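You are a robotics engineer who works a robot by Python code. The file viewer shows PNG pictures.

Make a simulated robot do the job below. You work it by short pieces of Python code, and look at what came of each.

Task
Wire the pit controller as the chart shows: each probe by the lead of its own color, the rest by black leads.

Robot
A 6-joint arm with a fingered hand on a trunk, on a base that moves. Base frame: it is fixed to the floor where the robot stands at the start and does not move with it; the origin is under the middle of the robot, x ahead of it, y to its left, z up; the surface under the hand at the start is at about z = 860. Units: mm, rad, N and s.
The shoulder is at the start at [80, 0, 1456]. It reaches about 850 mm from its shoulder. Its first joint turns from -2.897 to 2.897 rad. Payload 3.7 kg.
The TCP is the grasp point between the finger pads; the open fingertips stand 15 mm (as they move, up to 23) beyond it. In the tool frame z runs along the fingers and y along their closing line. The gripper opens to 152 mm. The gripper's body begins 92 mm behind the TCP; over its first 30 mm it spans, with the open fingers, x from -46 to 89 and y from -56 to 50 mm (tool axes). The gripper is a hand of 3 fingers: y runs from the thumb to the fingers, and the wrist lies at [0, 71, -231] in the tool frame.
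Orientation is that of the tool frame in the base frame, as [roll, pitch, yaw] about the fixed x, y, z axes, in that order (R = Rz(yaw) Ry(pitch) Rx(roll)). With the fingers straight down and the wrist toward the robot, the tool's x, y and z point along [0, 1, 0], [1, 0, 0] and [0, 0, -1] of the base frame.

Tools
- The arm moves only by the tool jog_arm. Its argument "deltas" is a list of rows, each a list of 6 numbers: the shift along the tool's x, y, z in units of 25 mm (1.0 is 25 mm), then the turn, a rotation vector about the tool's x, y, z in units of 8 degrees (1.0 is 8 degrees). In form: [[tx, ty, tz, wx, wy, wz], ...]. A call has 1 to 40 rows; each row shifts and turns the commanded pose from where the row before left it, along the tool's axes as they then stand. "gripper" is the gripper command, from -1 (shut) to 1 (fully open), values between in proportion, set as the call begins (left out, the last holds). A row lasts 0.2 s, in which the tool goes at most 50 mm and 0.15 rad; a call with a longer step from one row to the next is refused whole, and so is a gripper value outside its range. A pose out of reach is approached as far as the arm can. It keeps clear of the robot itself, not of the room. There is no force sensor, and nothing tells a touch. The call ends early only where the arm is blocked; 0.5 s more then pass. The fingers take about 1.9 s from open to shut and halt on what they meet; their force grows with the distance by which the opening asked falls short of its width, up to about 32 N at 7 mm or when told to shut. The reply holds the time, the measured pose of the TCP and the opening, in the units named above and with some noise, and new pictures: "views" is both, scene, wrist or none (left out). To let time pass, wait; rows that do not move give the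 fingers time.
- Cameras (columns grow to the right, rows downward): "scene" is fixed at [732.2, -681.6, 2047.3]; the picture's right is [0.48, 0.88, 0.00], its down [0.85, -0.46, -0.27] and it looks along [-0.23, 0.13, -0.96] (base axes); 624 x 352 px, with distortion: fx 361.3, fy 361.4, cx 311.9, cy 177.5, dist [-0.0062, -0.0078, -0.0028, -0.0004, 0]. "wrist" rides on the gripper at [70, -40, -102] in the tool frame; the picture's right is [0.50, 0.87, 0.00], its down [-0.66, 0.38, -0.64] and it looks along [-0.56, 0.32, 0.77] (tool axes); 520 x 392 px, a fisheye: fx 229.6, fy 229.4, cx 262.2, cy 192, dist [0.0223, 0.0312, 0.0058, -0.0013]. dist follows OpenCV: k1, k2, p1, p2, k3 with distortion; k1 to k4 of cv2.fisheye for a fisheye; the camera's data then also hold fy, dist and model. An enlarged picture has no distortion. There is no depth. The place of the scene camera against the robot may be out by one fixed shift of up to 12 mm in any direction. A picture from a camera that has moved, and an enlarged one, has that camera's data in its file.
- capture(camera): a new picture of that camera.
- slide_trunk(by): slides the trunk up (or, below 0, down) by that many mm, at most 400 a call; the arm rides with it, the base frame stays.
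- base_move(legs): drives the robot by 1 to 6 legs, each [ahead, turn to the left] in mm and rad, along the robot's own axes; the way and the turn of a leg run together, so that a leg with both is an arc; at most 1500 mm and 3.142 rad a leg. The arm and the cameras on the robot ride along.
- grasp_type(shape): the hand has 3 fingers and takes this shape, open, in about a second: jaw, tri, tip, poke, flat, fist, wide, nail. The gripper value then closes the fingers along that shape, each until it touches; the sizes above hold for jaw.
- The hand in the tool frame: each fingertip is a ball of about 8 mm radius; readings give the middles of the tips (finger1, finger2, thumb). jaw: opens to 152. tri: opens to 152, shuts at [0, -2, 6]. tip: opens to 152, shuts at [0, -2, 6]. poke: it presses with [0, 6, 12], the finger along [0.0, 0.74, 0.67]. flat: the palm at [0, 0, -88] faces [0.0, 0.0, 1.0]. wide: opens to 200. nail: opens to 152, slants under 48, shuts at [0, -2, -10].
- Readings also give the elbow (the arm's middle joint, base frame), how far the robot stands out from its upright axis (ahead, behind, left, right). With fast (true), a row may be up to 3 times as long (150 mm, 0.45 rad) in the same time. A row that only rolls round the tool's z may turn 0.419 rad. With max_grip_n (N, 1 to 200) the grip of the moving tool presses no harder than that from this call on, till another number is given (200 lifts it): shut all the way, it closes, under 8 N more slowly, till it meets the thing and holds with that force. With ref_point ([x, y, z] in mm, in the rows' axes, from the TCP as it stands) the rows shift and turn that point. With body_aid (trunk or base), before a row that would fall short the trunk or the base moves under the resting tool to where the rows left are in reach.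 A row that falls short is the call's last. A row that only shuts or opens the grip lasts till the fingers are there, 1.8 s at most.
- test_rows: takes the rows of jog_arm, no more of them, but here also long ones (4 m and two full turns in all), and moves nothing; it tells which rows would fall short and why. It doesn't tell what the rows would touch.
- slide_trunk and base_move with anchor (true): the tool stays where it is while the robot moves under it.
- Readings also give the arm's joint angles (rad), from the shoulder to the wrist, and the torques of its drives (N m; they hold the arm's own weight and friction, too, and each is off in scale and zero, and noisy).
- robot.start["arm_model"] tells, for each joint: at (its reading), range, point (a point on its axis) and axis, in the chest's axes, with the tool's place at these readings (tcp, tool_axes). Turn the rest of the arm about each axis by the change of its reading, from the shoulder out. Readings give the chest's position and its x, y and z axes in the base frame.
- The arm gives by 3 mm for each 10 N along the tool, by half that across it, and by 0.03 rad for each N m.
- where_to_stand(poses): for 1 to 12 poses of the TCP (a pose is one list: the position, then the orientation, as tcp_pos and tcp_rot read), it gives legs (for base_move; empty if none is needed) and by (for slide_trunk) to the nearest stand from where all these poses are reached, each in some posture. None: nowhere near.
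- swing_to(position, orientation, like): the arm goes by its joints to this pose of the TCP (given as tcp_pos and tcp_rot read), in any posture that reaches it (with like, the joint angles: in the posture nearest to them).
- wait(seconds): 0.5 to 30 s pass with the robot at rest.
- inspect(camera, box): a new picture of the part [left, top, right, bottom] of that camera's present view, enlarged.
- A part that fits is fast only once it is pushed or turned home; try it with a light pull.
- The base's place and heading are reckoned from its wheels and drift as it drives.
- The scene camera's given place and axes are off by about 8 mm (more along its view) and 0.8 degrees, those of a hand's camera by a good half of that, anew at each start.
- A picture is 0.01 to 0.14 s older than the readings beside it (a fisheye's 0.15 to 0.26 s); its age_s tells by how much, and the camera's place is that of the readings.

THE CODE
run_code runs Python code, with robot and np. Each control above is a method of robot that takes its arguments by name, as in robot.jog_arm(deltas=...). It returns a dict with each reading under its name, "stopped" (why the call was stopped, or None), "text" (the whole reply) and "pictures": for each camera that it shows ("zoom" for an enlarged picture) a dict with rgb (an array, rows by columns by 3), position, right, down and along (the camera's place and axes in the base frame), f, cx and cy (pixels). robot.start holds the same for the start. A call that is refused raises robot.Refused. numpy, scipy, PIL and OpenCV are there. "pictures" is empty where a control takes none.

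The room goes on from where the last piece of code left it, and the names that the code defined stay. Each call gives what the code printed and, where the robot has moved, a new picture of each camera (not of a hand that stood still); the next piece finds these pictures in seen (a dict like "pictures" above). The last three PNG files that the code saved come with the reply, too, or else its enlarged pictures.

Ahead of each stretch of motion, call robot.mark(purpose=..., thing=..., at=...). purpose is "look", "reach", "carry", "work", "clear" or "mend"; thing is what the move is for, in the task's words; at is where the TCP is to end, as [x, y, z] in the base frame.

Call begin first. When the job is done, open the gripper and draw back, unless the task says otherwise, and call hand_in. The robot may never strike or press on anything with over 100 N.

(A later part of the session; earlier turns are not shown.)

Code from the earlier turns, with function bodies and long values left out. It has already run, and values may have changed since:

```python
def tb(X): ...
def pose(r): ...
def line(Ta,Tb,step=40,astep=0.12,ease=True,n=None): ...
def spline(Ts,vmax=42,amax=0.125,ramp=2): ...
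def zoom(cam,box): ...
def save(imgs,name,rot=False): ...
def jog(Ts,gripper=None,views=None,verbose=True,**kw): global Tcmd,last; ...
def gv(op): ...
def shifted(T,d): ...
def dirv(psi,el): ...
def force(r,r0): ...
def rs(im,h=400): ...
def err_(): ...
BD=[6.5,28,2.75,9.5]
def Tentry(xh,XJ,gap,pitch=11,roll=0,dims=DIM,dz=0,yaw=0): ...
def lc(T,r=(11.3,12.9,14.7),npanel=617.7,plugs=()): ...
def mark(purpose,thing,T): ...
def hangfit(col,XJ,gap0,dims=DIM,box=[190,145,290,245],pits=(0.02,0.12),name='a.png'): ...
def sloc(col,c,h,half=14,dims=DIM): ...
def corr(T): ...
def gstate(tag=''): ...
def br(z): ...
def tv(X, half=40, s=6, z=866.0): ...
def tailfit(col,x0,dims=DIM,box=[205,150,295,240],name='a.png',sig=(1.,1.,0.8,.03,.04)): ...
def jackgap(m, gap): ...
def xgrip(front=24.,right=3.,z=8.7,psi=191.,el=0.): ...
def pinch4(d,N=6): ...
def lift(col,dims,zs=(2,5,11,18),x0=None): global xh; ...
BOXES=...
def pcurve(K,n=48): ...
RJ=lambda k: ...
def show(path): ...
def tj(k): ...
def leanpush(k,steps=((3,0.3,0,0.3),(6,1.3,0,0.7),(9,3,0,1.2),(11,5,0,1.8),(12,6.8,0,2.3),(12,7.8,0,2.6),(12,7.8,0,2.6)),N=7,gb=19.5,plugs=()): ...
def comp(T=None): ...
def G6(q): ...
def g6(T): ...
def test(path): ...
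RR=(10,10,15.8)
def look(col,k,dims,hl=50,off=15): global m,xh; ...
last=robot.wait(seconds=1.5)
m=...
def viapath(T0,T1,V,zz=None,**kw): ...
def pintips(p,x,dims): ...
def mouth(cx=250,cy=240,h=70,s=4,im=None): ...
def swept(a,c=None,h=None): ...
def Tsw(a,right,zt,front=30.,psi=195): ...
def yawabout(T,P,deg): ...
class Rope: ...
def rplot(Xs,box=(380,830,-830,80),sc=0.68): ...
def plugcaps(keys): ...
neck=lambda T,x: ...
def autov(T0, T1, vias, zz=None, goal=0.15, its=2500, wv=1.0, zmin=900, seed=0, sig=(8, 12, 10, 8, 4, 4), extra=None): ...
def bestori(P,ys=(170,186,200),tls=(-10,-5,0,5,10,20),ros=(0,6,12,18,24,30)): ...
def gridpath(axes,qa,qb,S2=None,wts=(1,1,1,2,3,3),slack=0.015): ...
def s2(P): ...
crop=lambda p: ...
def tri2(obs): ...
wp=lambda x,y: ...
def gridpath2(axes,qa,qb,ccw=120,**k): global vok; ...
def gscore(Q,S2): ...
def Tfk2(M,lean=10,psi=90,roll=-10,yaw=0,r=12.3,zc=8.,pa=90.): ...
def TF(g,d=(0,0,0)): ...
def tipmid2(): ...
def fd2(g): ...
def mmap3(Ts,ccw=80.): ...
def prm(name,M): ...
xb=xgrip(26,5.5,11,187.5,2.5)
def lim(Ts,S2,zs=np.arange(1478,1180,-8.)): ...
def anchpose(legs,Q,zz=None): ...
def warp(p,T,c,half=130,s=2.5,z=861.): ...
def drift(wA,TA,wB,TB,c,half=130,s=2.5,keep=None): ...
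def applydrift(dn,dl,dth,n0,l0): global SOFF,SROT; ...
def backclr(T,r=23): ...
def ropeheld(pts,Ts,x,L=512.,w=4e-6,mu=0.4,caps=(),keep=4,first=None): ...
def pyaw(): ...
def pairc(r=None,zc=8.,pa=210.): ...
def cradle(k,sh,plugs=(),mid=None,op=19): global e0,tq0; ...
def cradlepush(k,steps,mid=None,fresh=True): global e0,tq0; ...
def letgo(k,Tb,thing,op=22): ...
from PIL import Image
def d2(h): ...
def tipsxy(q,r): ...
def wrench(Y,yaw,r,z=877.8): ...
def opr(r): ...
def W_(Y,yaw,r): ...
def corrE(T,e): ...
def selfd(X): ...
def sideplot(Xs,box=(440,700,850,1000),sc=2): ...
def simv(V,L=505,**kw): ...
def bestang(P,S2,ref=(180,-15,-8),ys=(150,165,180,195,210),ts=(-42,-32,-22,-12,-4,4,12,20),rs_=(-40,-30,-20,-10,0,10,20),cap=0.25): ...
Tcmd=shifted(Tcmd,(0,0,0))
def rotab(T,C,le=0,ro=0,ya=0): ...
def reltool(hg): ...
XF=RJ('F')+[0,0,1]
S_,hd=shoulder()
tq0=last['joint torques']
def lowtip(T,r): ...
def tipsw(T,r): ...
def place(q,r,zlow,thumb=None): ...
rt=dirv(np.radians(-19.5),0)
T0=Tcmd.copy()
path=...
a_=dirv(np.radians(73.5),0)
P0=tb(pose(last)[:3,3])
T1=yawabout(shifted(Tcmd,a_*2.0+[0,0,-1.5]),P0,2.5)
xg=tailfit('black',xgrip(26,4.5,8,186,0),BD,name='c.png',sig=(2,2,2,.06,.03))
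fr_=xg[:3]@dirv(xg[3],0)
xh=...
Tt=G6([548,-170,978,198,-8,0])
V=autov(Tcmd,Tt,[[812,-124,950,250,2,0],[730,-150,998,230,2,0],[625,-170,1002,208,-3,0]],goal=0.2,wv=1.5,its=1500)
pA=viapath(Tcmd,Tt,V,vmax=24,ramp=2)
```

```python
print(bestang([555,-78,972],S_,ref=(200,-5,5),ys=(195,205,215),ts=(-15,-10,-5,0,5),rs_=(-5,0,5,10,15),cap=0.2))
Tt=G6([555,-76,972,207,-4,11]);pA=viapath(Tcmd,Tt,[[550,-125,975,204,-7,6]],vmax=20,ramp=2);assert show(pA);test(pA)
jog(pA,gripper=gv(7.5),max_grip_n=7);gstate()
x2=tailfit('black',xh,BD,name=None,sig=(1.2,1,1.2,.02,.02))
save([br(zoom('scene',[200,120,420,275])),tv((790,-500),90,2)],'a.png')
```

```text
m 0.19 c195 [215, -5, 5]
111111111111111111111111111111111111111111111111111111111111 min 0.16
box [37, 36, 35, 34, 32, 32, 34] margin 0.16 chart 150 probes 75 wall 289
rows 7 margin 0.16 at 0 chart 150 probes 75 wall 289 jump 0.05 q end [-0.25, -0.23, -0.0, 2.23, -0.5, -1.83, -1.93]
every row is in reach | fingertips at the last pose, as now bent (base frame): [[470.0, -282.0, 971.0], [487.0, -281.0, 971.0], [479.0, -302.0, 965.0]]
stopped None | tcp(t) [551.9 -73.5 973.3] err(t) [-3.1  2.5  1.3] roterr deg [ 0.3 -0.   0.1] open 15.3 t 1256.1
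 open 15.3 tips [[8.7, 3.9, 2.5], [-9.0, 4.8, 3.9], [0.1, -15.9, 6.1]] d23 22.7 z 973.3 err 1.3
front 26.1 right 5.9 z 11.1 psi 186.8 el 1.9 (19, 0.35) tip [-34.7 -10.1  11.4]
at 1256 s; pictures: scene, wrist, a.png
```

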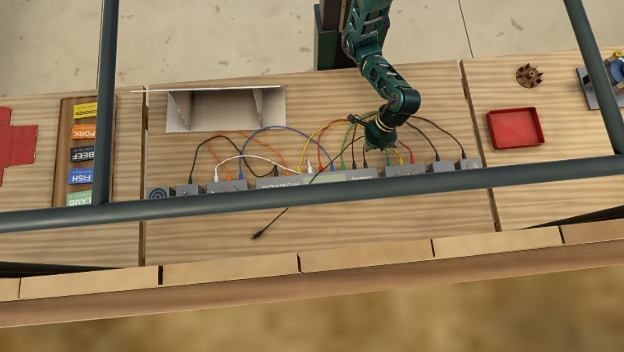

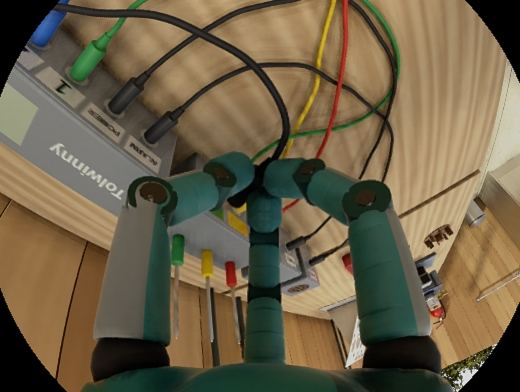

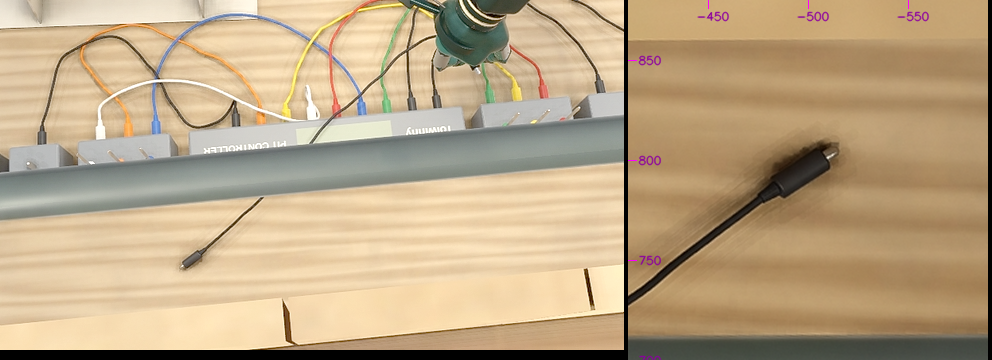

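```python
xh=np.array(x2);xh[2]=10.8;XJ=XF.copy();RO=0;PL=(RJ('D')[1],)
Tp=corr(Tentry(xh,XJ,11,4.5,RO,BD));print(g6(Tp))
V=[[550,-170,1005,204,-7,-3],[540,-290,1025,192,-8,-10],[532,-410,990,186,-8,-6],[550,-450,940,187,0,-2]]
V=autov(Tcmd,Tp,V,goal=0.2,wv=1.5,its=1500)
pA=viapath(Tcmd,Tp,V,vmax=26,ramp=2);assert show(pA);test(pA);print(pintips(pA,xh,BD).round(0).tolist())
k_=int(np.argmin([abs(g6(T)[2]-950)+abs(g6(T)[1]+445) for T in pA]));p1=spline([Tcmd.copy()]+pA[:k_+1],vmax=26,ramp=2)
jog(p1,gripper=gv(7.5),max_grip_n=7);gstate()
x2=tailfit('black',xh,BD,name=None,sig=(1.2,1,1.2,.02,.02))
save([br(zoom('scene',[200,110,380,255]))],'a.png')
r=robot.capture(camera='wrist');Image.fromarray(br(r['pictures']['wrist'])).resize((1040,784),Image.LANCZOS).save('w.png')
```

```text
[ 575.7 -450.2  907.1  186.7    6.4   -0.3]
[[552.0, -170.0, 998.0, 215.0, -11.0, 5.0], [540.0, -288.0, 1026.0, 200.0, -9.0, -9.0], [532.0, -410.0, 990.0, 192.0, -6.0, -6.0], [550.0, -450.0, 940.0, 189.0, 0.0, -2.0]]
111112222222222222222222222222222333333333333333333333343211 min 0.11
box [33, 36, 41, 46, 52, 58, 65, 73, 78, 80, 78, 74, 69, 63, 54, 41, 28, 14, 3, -3] margin 0.18 chart 50 probes 77 wall 280
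rows 20 margin 0.18 at 0 chart 50 probes 77 wall 280 jump 0.16 q end [0.94, 0.1, 0.0, 1.59, -0.31, -1.03, -2.49]
every row is in reach | fingertips at the last pose, as now bent (base frame): [[343.0, -633.0, 903.0], [360.0, -637.0, 904.0], [346.0, -655.0, 901.0]]
[[589.0, -74.0, 962.0], [588.0, -89.0, 966.0], [587.0, -112.0, 971.0], [585.0, -136.0, 977.0], [584.0, -161.0, 983.0], [582.0, -188.0, 989.0], [580.0, -215.0, 996.0], [577.0, -243.0, 1003.0], [575.0, -271.0, 1008.0], [573.0, -298.0, 1009.0], [571.0, -324.0, 1006.0], [569.0, -350.0, 1000.0], [568.0, -375.0, 992.0], [567.0, -399.0, 983.0], [567.0, -421.0, 971.0], [573.0, -440.0, 955.0], [582.0, -453.0, 936.0], [595.0, -455.0, 917.0], [606.0, -456.0, 905.0], [612.0, -456.0, 900.0]]
stopped None | tcp(t) [ 543.1 -447.2  947.6] err(t) [-3.   1.2 -0.4] roterr deg [ 0.2 -0.1 -0.1] open 15.0 t 1260.2
 open 15.0 tips [[8.7, 3.9, 2.5], [-9.0, 4.8, 3.9], [0.1, -15.9, 6.1]] d23 22.7 z 947.6 err -0.4
front 26.3 right 5.9 z 10.7 psi 187.5 el 0.1 (20, 0.32) tip [-34.8 -10.5  10.8]
at 1260 s; pictures: scene, wrist, a.png, w.png
```

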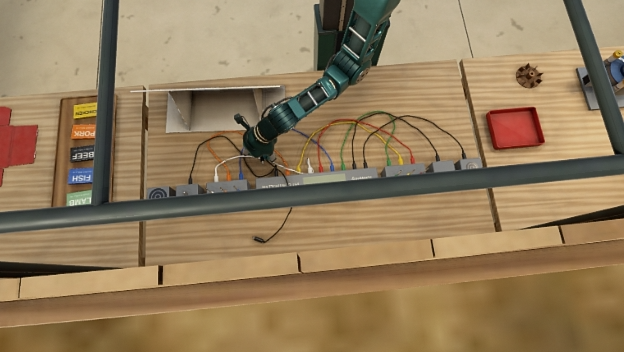

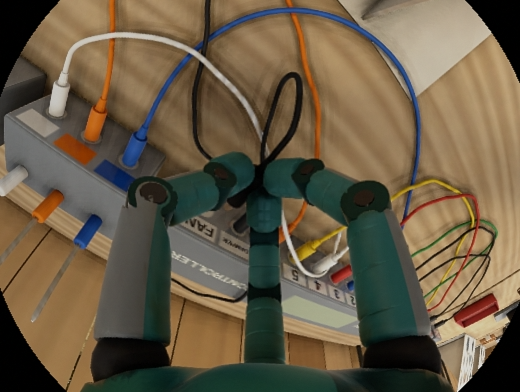

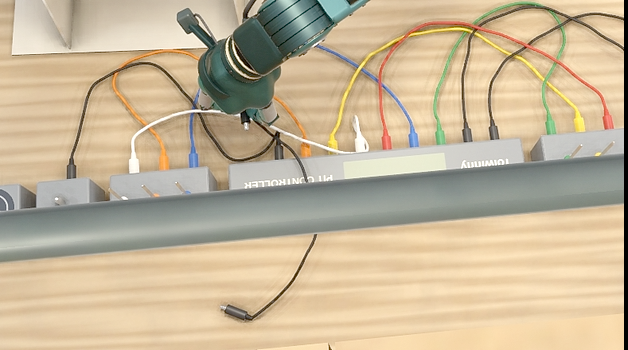

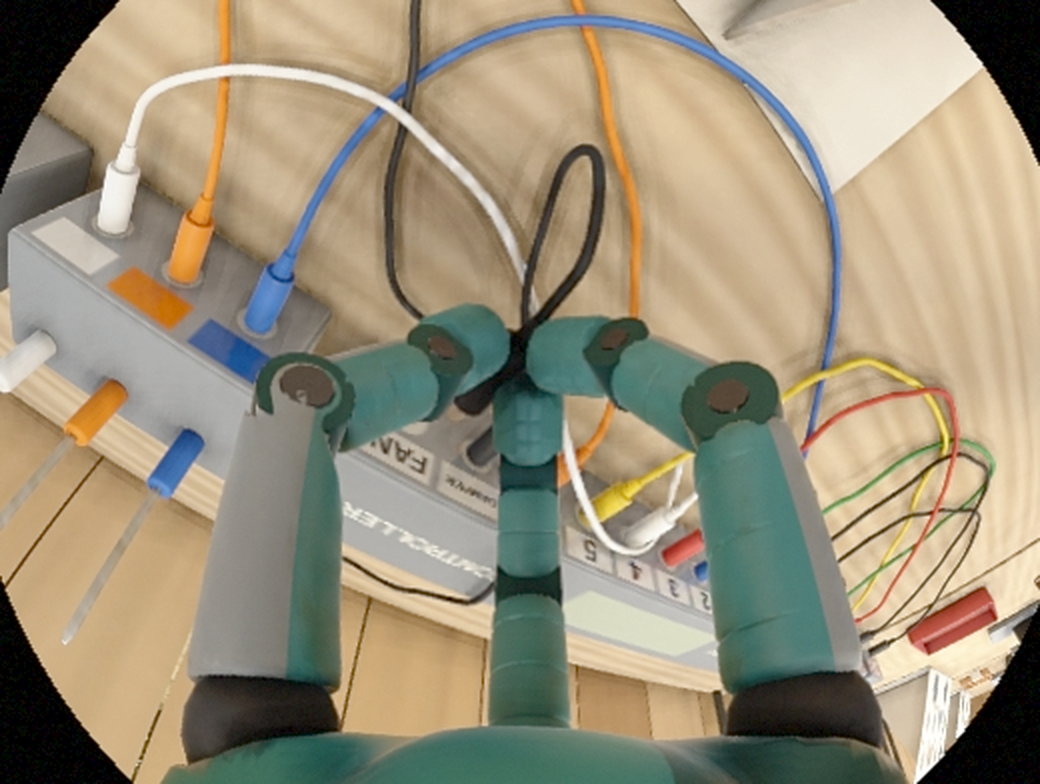

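```python
for P in ([545,-520,975],[545,-560,975],[545,-590,975],[545,-590,950],[570,-590,1000]): print(P,bestang(P,S_,ref=(186,-8,-5),ys=(170,178,186),ts=(-32,-25,-18,-12,-6,0),rs_=(-25,-15,-8,0),cap=0.25))
print(BOXES)
cR,hR,im=sloc('black',(797,-497),-112,dims=BD)
save([tv((760,-470),90,3),im],'a.png')
```

```text
[545, -520, 975] m 0.38 c 56 [186, -6, -8]
[545, -560, 975] m 0.35 c 43 [186, -6, -8]
[545, -590, 975] m 0.34 c 40 [186, -6, -8]
[545, -590, 950] m 0.39 c 36 [186, -6, -8]
[570, -590, 1000] m 0.36 c 50 [186, -6, -8]
[(-479.675, -81.675, 617.754, 685.754), (-649.675, -497.675, 616.206, 684.206), (-744.675, -661.675, 615.544, 683.544), (-844.675, -754.675, 614.07, 682.07), (-54.675, 85.325, 620.41, 688.41), (105.325, 190.325, 621.18, 689.18), (195.325, 280.325, 622.42, 690.42)]
black scene centre [ 808.7 -491.2] heading -115.9 (27, 0.17) (region [ 808.5 -490.6] -116.7 )
at 1260 s; pictures: a.png
```

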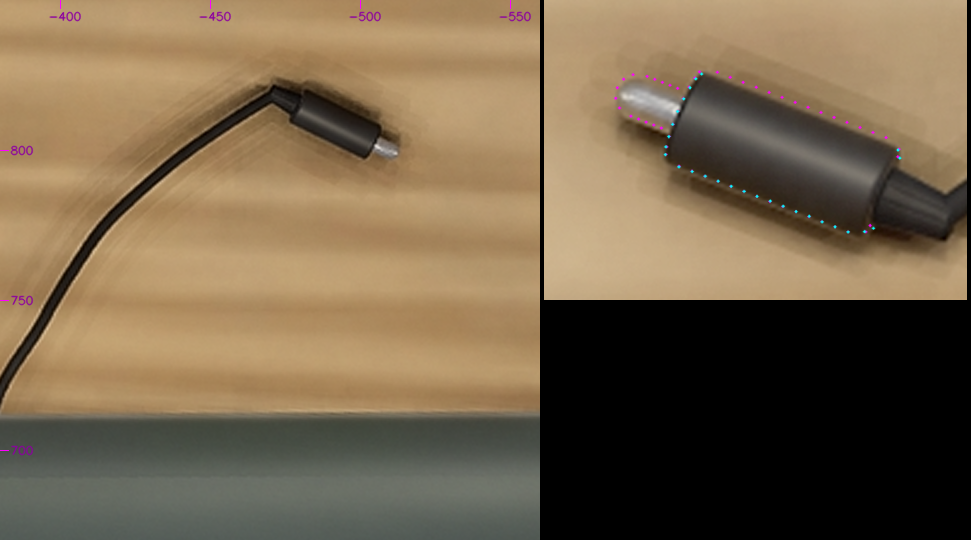

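```python
Tt=G6([545,-588,985,186,-6,-8]);pA=viapath(Tcmd,Tt,[[543,-500,975,187,-5,-6]],vmax=22,ramp=2);assert show(pA);test(pA)
jog(pA,gripper=gv(7.5),max_grip_n=7);gstate()
x2=tailfit('black',xh,BD,name=None,sig=(1.2,1,1.2,.02,.02))
save([br(zoom('scene',[180,110,360,255]))],'a.png')
r=robot.capture(camera='wrist');Image.fromarray(br(r['pictures']['wrist'])).resize((1040,784),Image.LANCZOS).save('w.png')
```

```text
333333333333333333333333333333333333333333333333333333333333 min 0.32
box [29, 32, 37, 40, 42, 44, 42, 41, 42] margin 0.32 chart 42 probes 67 wall 291
rows 9 margin 0.32 at 8 chart 42 probes 67 wall 291 jump 0.08 q end [1.06, 0.41, 0.0, 1.39, -0.46, -1.09, -2.68]
every row is in reach | fingertips at the last pose, as now bent (base frame): [[260.0, -748.0, 983.0], [276.0, -752.0, 979.0], [261.0, -769.0, 981.0]]
stopped None | tcp(t) [ 543.5 -588.   984.8] err(t) [-1.5  0.  -0.2] roterr deg [ 0.2 -0.   0.1] open 14.4 t 1262.5
 open 14.4 tips [[8.7, 3.9, 2.5], [-8.0, 4.8, 3.8], [0.1, -15.9, 6.1]] d23 22.3 z 984.8 err -0.2
front 26.0 right 6.5 z 10.5 psi 186.9 el 1.1 (17, 0.18) tip [-34.4 -10.7  10.6]
at 1262 s; pictures: scene, wrist, a.png, w.png
```

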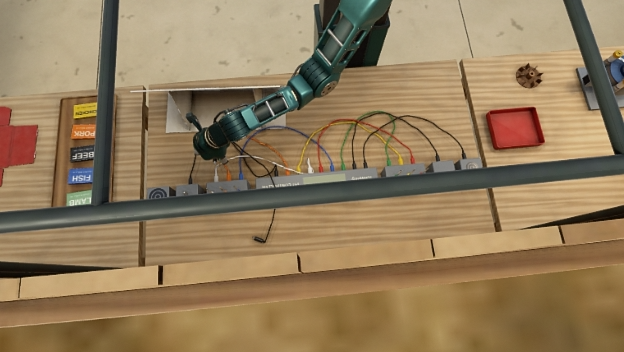

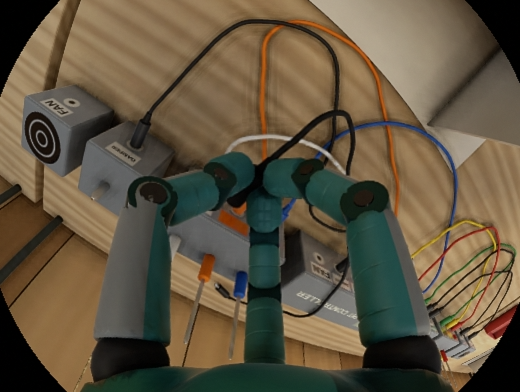

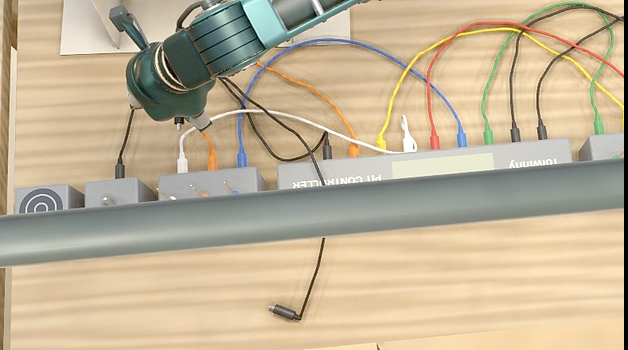

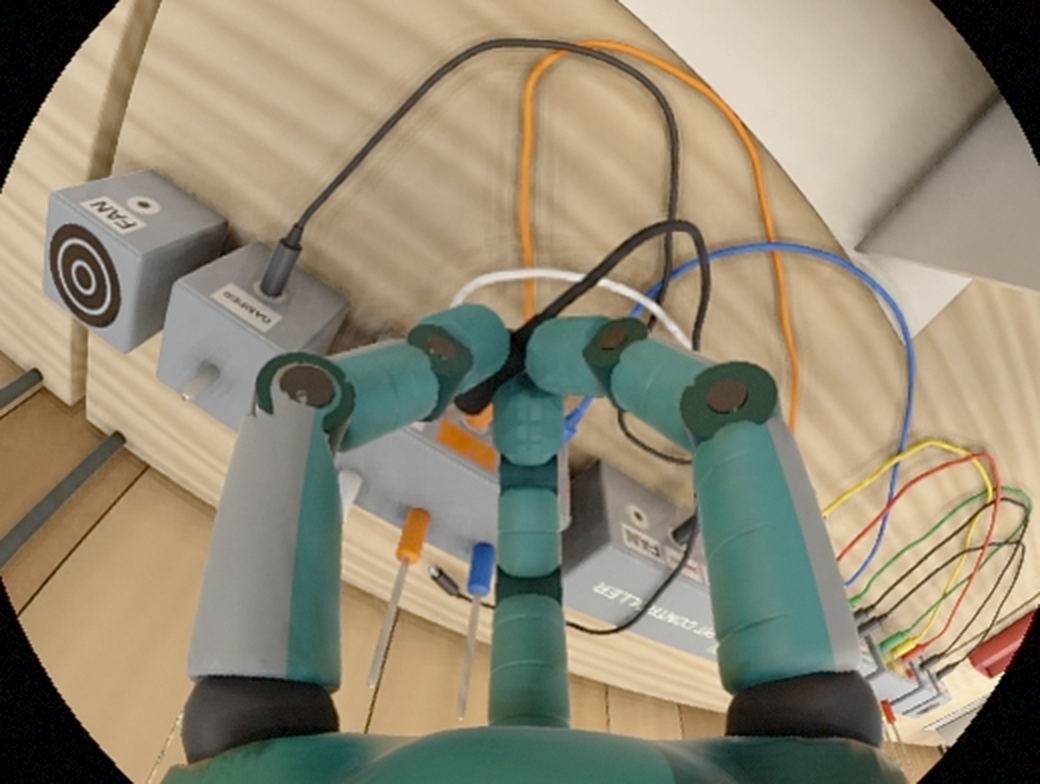

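```python
for P in ([545,-640,1040],[545,-660,1060],[545,-680,1020],[520,-650,1080],[545,-640,1120],[545,-700,1000]): print(P,bestang(P,S_,ref=(186,-6,-8),ys=(170,178,186),ts=(-32,-25,-18,-12,-6,0),rs_=(-25,-15,-8,0,8),cap=0.25))
pts=[(818,-470,866),(780,-455,863),(740,-437,880),(688,-426,939),(650,-426,939),(618,-428,938),(580,-455,920),(520,-510,905),(490,-550,930),(500,-582,970),neck(pose(last),xh)]
print(np.linalg.norm(np.diff(np.array(pts,float),axis=0),axis=1).sum())
caps=plugcaps(['D','j6','j5','blue','orange','white'])
def simw(V,L=505,**kw):
    K=np.r_[[g6(Tcmd)],np.array(V,float),[g6(Tp)]];Q,L_=pcurve(K,100);Ts=[G6(q) for q in Q]
    o=ropeheld(pts,Ts,xh,L=L,caps=caps,keep=5,**kw);return rplot(o,box=(420,840,-720,-340),sc=1.0)
ret=[[535,-560,965,186,-4,-6],[535,-470,945,187,0,-2]]
ims=[simw(V+ret,w=1e-5,mu=0.5) for V in ([[545,-590,985,186,-6,-8]],[[545,-650,1050,186,-12,-8],[540,-630,990,186,-8,-8]],[[545,-635,1120,186,-18,-8],[535,-640,1020,186,-8,-8]],[[545,-690,1000,186,-8,-8]])]
save(ims,'a.png')
```

```text
[545, -640, 1040] m 0.26 c 48 [186, -12, -8]
[545, -660, 1060] m 0.25 c 41 [186, -6, -15]
[545, -680, 1020] m 0.28 c 61 [186, -6, -8]
[520, -650, 1080] m 0.28 c 45 [178, -6, -8]
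[545, -640, 1120] m 0.27 c 54 [178, -6, -8]
[545, -700, 1000] m 0.31 c 66 [186, -6, -8]
512.3203495940672
tension at the far end in cord-mm: max 20 min -21
tension at the far end in cord-mm: max 19 min -15
tension at the far end in cord-mm: max 18 min -31
tension at the far end in cord-mm: max 28 min -21
at 1262 s; pictures: a.png
```

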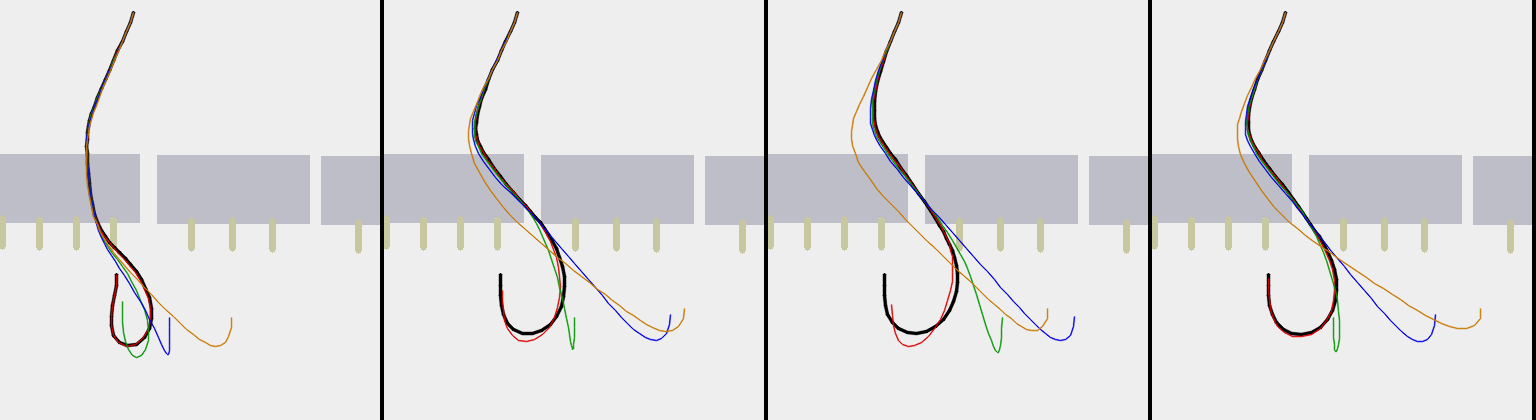

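```python
Tt=G6([540,-630,985,186,-7,-8]);V=[[545,-630,1050,185,-10,-9],[543,-668,1065,184,-8,-11],[540,-665,1020,186,-7,-9]]
pA=viapath(Tcmd,Tt,V,vmax=22,ramp=2);assert show(pA);test(pA)
jog(pA,gripper=gv(7.5),max_grip_n=7);gstate()
x2=tailfit('black',xh,BD,name=None,sig=(1.2,1,1.2,.02,.02))
save([br(zoom('scene',[180,110,360,255]))],'a.png')
```

```text
333332222222222222222222222222222222222222222222222222233333 min 0.25
box [42, 40, 42, 49, 55, 61, 62, 52, 45, 42, 44, 45] margin 0.25 chart 40 probes 67 wall 275
rows 12 margin 0.25 at 4 chart 40 probes 67 wall 275 jump 0.06 q end [1.1, 0.54, 0.0, 1.18, -0.46, -1.0, -2.69]
every row is in reach | fingertips at the last pose, as now bent (base frame): [[239.0, -784.0, 983.0], [254.0, -788.0, 979.0], [240.0, -806.0, 981.0]]
stopped None | tcp(t) [ 537.1 -628.4  983.2] err(t) [-2.9  1.6 -1.8] roterr deg [-0.1  0.1 -0.1] open 14.5 t 1265.4
 open 14.5 tips [[7.5, 5.2, 2.9], [-8.0, 4.8, 3.8], [0.1, -15.9, 6.1]] d23 22.3 z 983.2 err -1.8
front 26.1 right 6.1 z 11.0 psi 187.7 el 1.1 (17, 0.2) tip [-34.5 -10.8  11.2]
at 1265 s; pictures: scene, wrist, a.png
```

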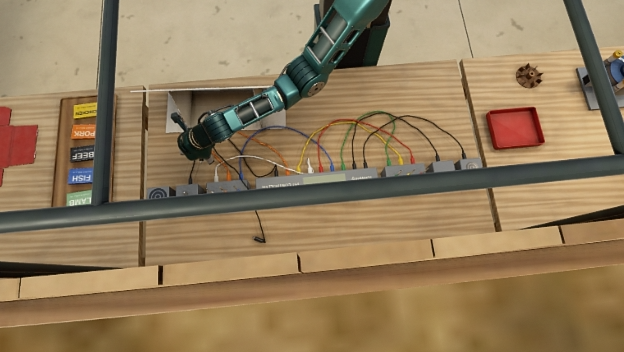

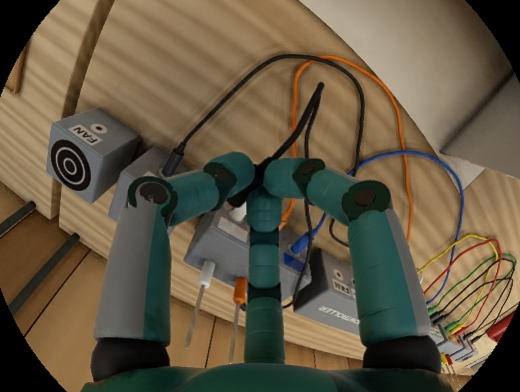

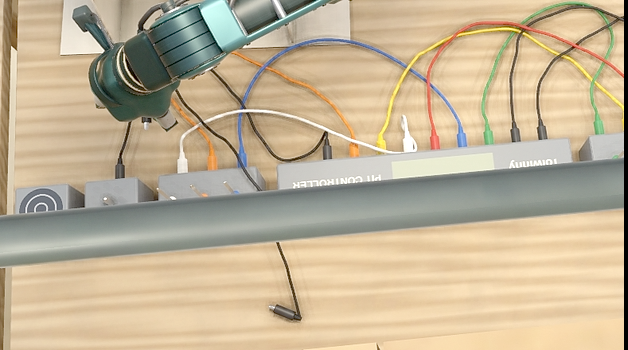

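```python
xh=np.array(xgrip(26.1,6.1,10.8,187.3,1.1));Tp=corr(Tentry(xh,XJ,12,4.5,RO,BD))
pA=viapath(Tcmd,Tp,[[532,-545,970,186,-4,-6],[540,-455,945,187,0,-2],[558,-446,920,187,4,0]],vmax=22,ramp=2);assert show(pA);test(pA)
jog(pA,gripper=gv(7.5),max_grip_n=7);gstate()
look('black','F',BD,off=0)
```

```text
333332222222222222333333333333333333333333333334444444433211 min 0.13
box [46, 47, 49, 48, 47, 45, 42, 40, 37, 30, 17, 5, -1] margin 0.30 chart 33 probes 71 wall 290
rows 13 margin 0.30 at 2 chart 33 probes 71 wall 290 jump 0.10 q end [0.94, 0.1, 0.0, 1.6, -0.31, -1.05, -2.51]
every row is in reach | fingertips at the last pose, as now bent (base frame): [[343.0, -631.0, 907.0], [358.0, -635.0, 908.0], [345.0, -653.0, 905.0]]
stopped None | tcp(t) [ 573.4 -448.5  910.5] err(t) [-1.2  0.6 -0.1] roterr deg [0.2 0.2 0.2] open 14.6 t 1268.5
 open 14.6 tips [[7.5, 5.2, 2.9], [-8.0, 4.8, 3.8], [0.1, -15.9, 6.1]] d23 22.3 z 910.5 err -0.1
front 26.8 right 6.0 z 12.0 psi 187.1 el 0.9 (18, 0.21) tip [-35.3 -10.5  12.1]
front [-25.9  -9.3  12. ] psi 187.1 el 0.9 tip [-35.3 -10.5  12.1] (17, 0.27)
jack [ 621.6 -453.2  901.6] (38, 30, 0.23) tip-jack [-10.8  -1.    0.3] plug yaw 0.4 pitch 4.6
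[ 573.4 -448.5  910.5] [-1.2  0.6 -0.1]
at 1268 s; pictures: scene, wrist, a.png, b.png
```

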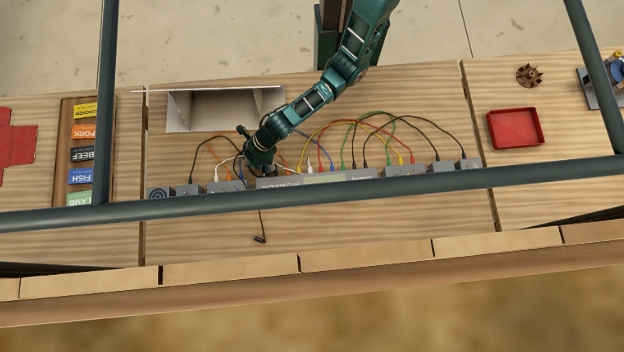

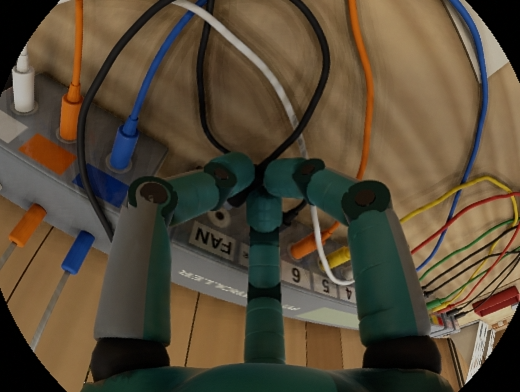

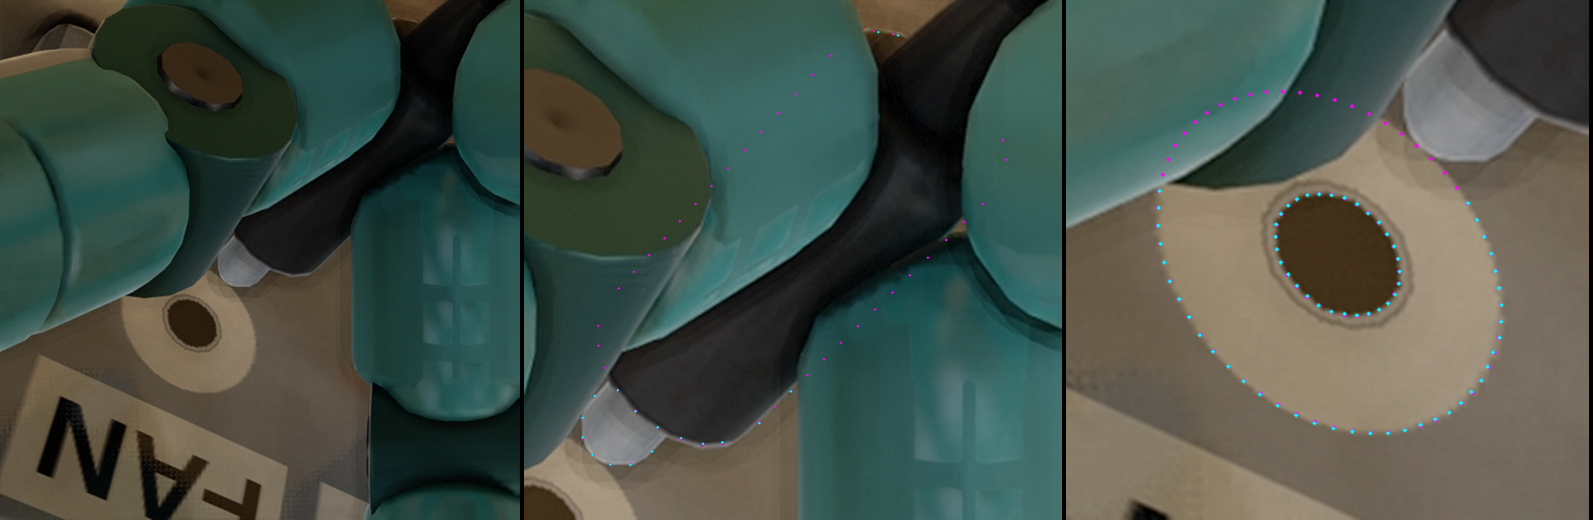

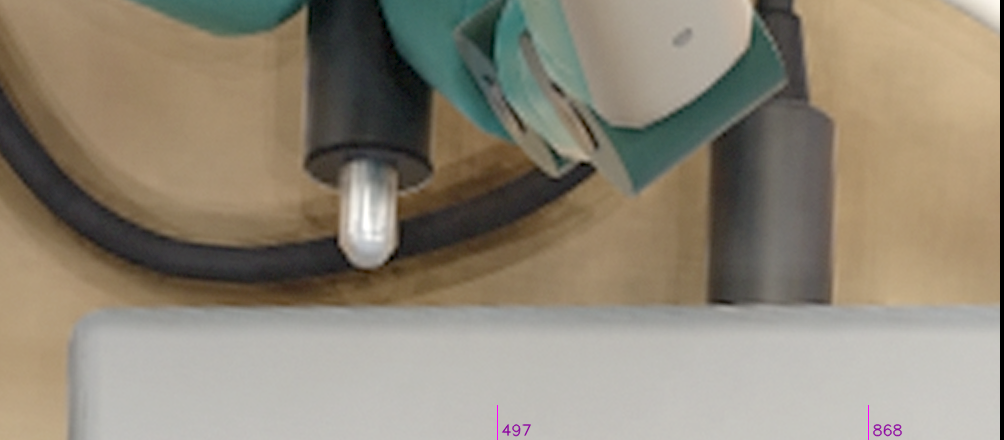

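```python
XJ=jackgap(m,13.1)
Tq=corr(Tentry(xh,XJ+[0,0.4,0],3.5,4.5,RO,BD,yaw=0.2));path=line(Tcmd,Tq,step=4);assert show(path);print(lc(Tentry(xh,XJ,3.5,4.5,RO,BD),r=RR,npanel=XJ[0],plugs=PL))
mark('work','black lead plug in the FAN jack',Tentry(xh,XJ,-9.5,4,RO,BD))
jog(path,gripper=gv(7.5),max_grip_n=7);look('black','F',BD,off=0)
```

```text
ray [ 0.7  0.3 -0.6] jack [ 623.9 -452.3  899.7] tip-jack [-13.1  -1.9   2.3]
rows 3 margin 0.50 at 0 chart 56 probes 74 wall 280 jump 0.01 q end [0.91, 0.11, 0.0, 1.58, -0.34, -1.05, -2.47]
[ 2.1 33.3  8.7]
stopped None | tcp(t) [ 581.5 -445.6  909.6] err(t) [-2.8  1.   1.2] roterr deg [0.5 0.1 0.4] open 15.6 t 1269.6
front 26.9 right 5.8 z 11.9 psi 187.5 el 1.2 (18, 0.25) tip [-35.3 -10.5  12.1]
front [-25.9  -9.2  11.9] psi 187.5 el 1.2 tip [-35.3 -10.5  12.1] (17, 0.22)
jack [ 620.5 -452.9  902.7] (30, 12, 0.26) tip-jack [-1.7  1.6 -1.6] plug yaw 0.0 pitch 4.3
[ 581.5 -445.6  909.6] [-2.8  1.   1.2]
at 1270 s; pictures: scene, wrist, a.png, b.png
```

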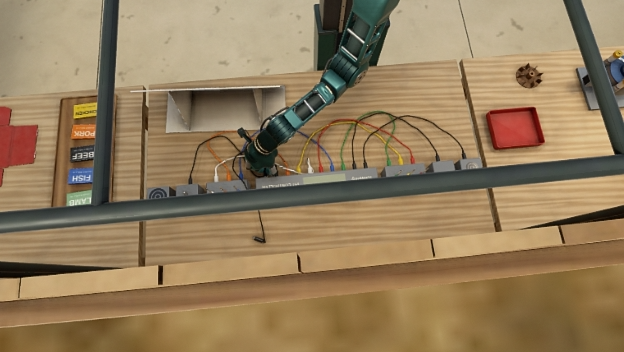

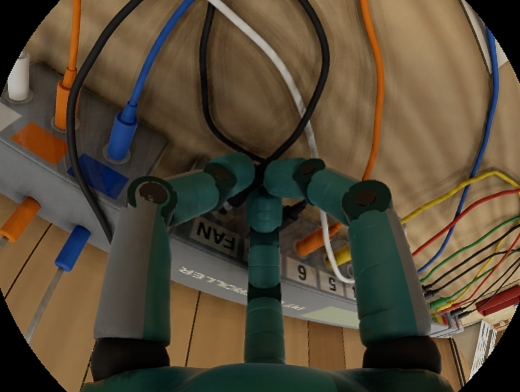

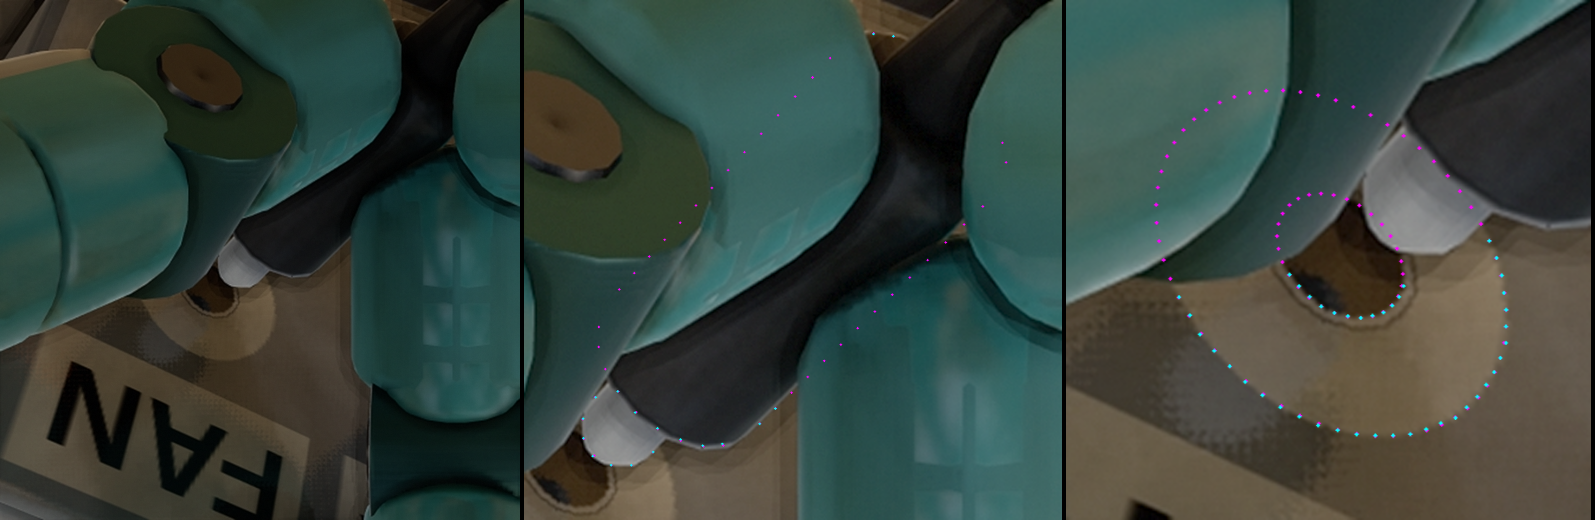

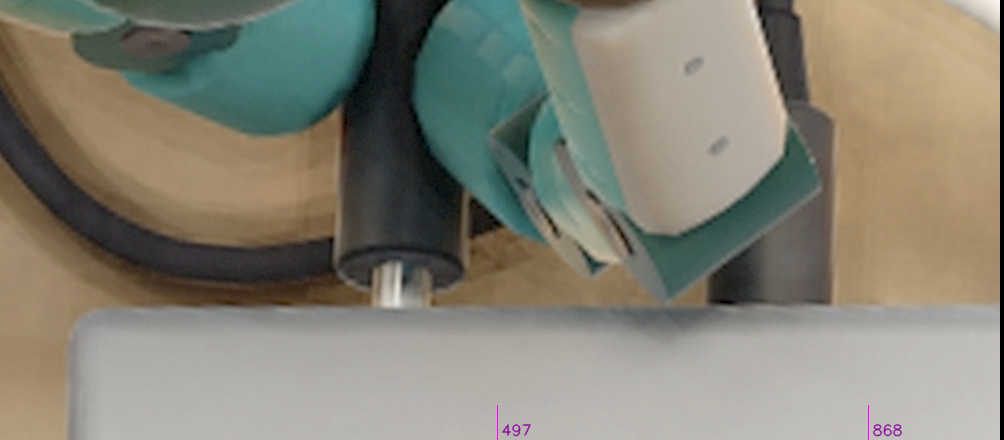

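```python
XJ=jackgap(m,3.7);XJ[1]+=0.3;print((comp()*100).round(0))
tq0=last['joint torques'];e0=err_();i0=tj('F')
path=[corr(Tentry(xh,XJ+[0,0,dz],g,pt,RO,BD,yaw=0.2)) for g,pt,dz in((2.8,5,0),(1.5,5.5,0.1),(0,5.7,0.1),(-1.5,5.7,0.2),(-3.0,5.7,0.3))];assert show(path);print([lc(shifted(T,e0),r=(9,9.4,15.9),npanel=XJ[0],plugs=PL).round(1).tolist() for T in path])
jog(path,verbose=False);print('F',force(last,tq0),'err',err_()-e0);gstate()
save([br(zoom('wrist',[195,160,275,240]))[:484],i0,tj('F')],'a.png');save([mouth()],'c.png')
```

```text
ray [ 0.7  0.3 -0.6] jack [ 622.6 -452.1  900.9] tip-jack [-3.7  0.8  0.2]
[[ 56. -13.  12.]
 [-13.  45. -15.]
 [ 12. -15.   6.]]
rows 5 margin 0.53 at 1 chart 60 probes 72 wall 276 jump 0.01 q end [0.91, 0.11, 0.0, 1.57, -0.33, -1.02, -2.46]
[[2.9, 33.9, 9.1], [2.1, 33.6, 9.0], [0.9, 33.4, 9.0], [-0.3, 33.5, 9.0], [-1.5, 33.6, 9.1]]
F [ 4.5 -0.   1.8] err [-2.7  0.6 -2.5]
 open 15.2 tips [[8.3, 3.7, 2.5], [-8.0, 4.8, 3.8], [0.1, -15.9, 6.1]] d23 22.3 z 906.3 err -1.3
at 1271 s; pictures: scene, wrist, a.png, c.png
```

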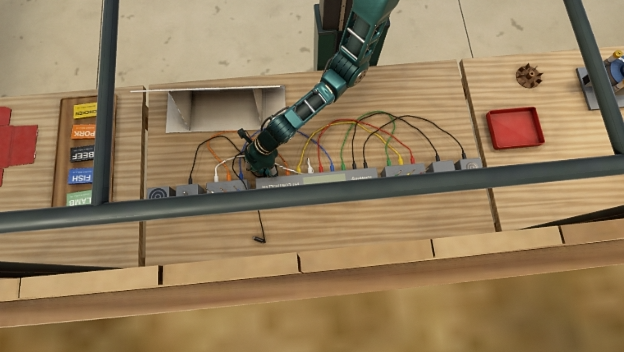

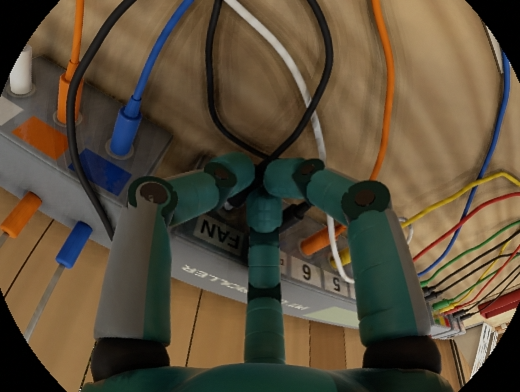

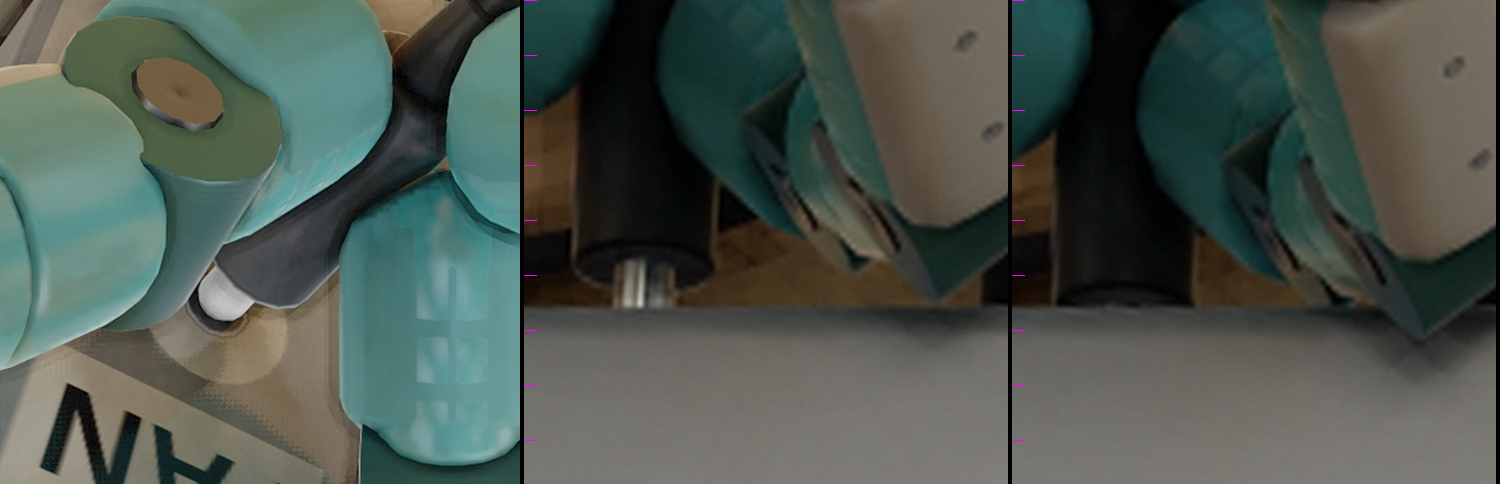

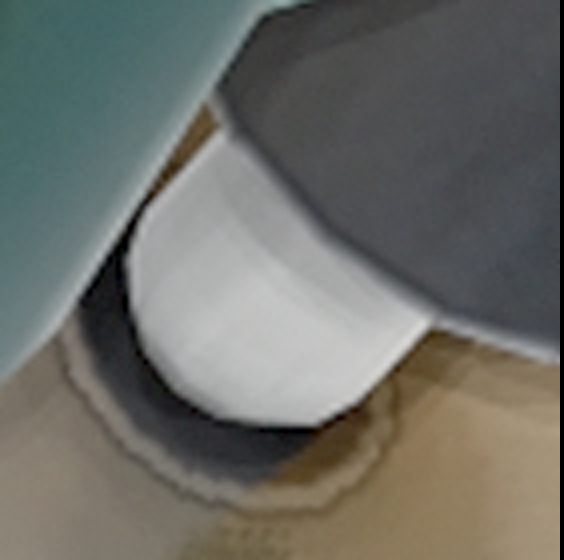

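```python
T0=Tcmd.copy();jog([shifted(T0,d) for d in((-0.6,0,0.9),(-0.6,0.1,1.8),(0,0.1,2.3),(0,0.1,2.3))],verbose=False);print('F',force(last,tq0),'err',err_()-e0,g6(pose(last)));gstate()
save([br(zoom('wrist',[195,160,275,240]))[:484],tj('F'),rs(mouth(),484)],'a.png')
```

```text
F [3.5 0.5 2.5] err [-1.3  0.5 -2.3] [ 586.7 -445.5  908.8  187.4    6.8   -0.3]
 open 15.8 tips [[8.3, 3.7, 2.5], [-8.0, 4.8, 3.8], [0.6, -16.4, 4.7]] d23 22.9 z 908.8 err -1.1
at 1272 s; pictures: scene, wrist, a.png
```

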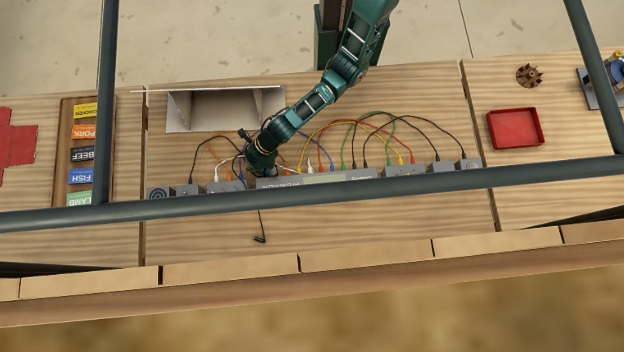

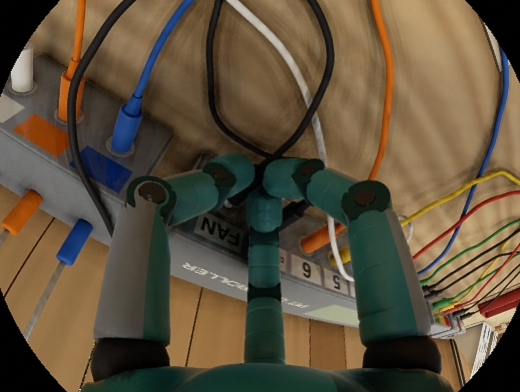

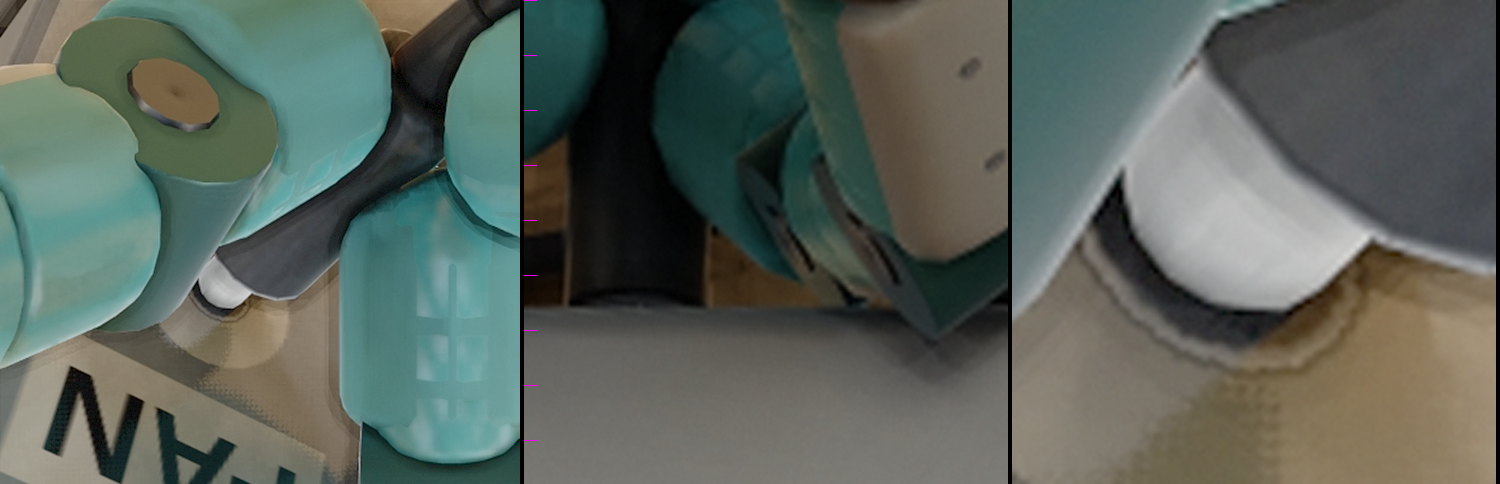

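```python
leanpush('F',steps=((3,0.6,0.2,0.1),(6,1.7,0.4,0.3),(8,3.0,0.4,0.5),(9,4.2,0.3,0.7),(9,4.2,0.3,0.7)),N=8,gb=20.,plugs=PL)
print(g6(pose(last)));save([mouth()],'c.png')
```

```text
rows 5 margin 0.47 at 3 chart 43 probes 76 wall 282 jump 0.05 q end [0.98, 0.05, 0.0, 1.62, -0.17, -0.9, -2.5]
F [1.1 0.6 0.5] err [-0.2 -1.  -1. ] [ 1.9 32.9 10.1]
 open 11.3 tips [[9.3, 4.9, 3.7], [-7.5, 4.2, 4.1], [-0.2, -10.3, 5.3]] d23 16.3 z 909.4 err 0.2
[ 590.5 -446.7  909.4  187.    15.8   -0.7]
at 1274 s; pictures: scene, wrist, a.png, c.png
```

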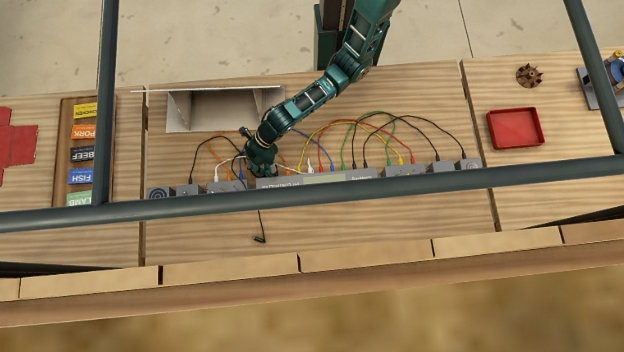

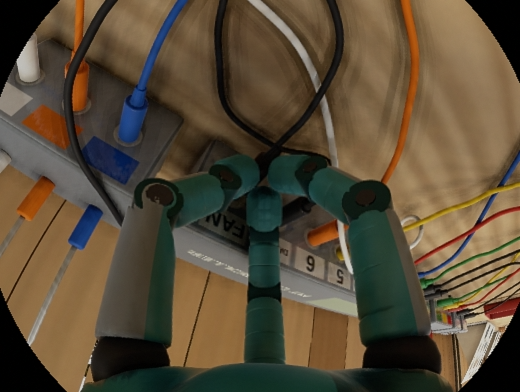

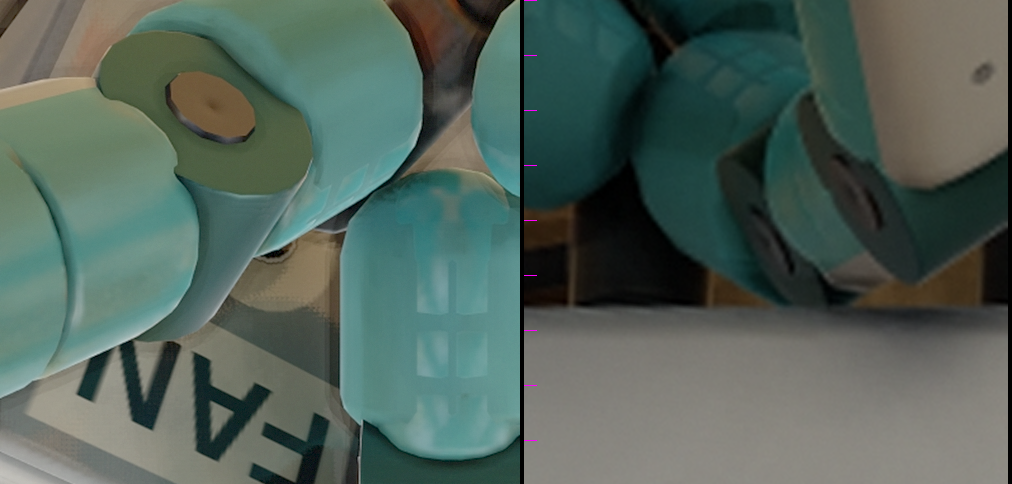

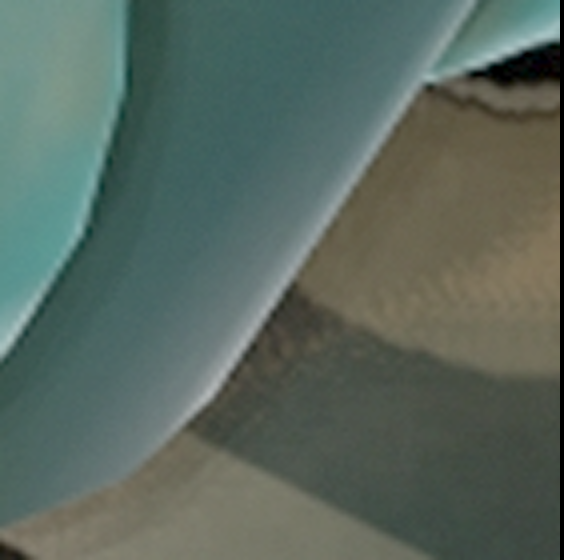

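```python
save([br(zoom('wrist',[215,120,315,220])),br(zoom('wrist',[220,170,270,220])),rs(br(tv((585,-453),35,7,z=895)),520)],'b.png')
hg=hangfit('black',XJ,6,BD,pits=(0.08,0.16,0.25),box=[215,130,305,220]);reltool(hg)
Tm=pose(last);print([tb(Tm[:3,:3]@np.array(f)+Tm[:3,3])-XJ for f in last['fingertips']],XJ)
```

```text
hole [ 622.7 -451.3  900.2] gap 8.1 yaw 4.9 pitch 7.4 rear [ 587.  -454.4  895.6] (9, 0.2)
in tool: front 20.2 right 6.8 psi 182.2 el 8.3 contact z 13.7 [ 590.5 -446.7  909.4  187.    15.8   -0.7]
[array([-40.5,   8.7,   2.2]), array([-24.3,  10.1,   6.4]), array([-29.2,  -5.2,   3.9])] [ 622.6 -451.8  900.9]
at 1274 s; pictures: b.png, a.png
```

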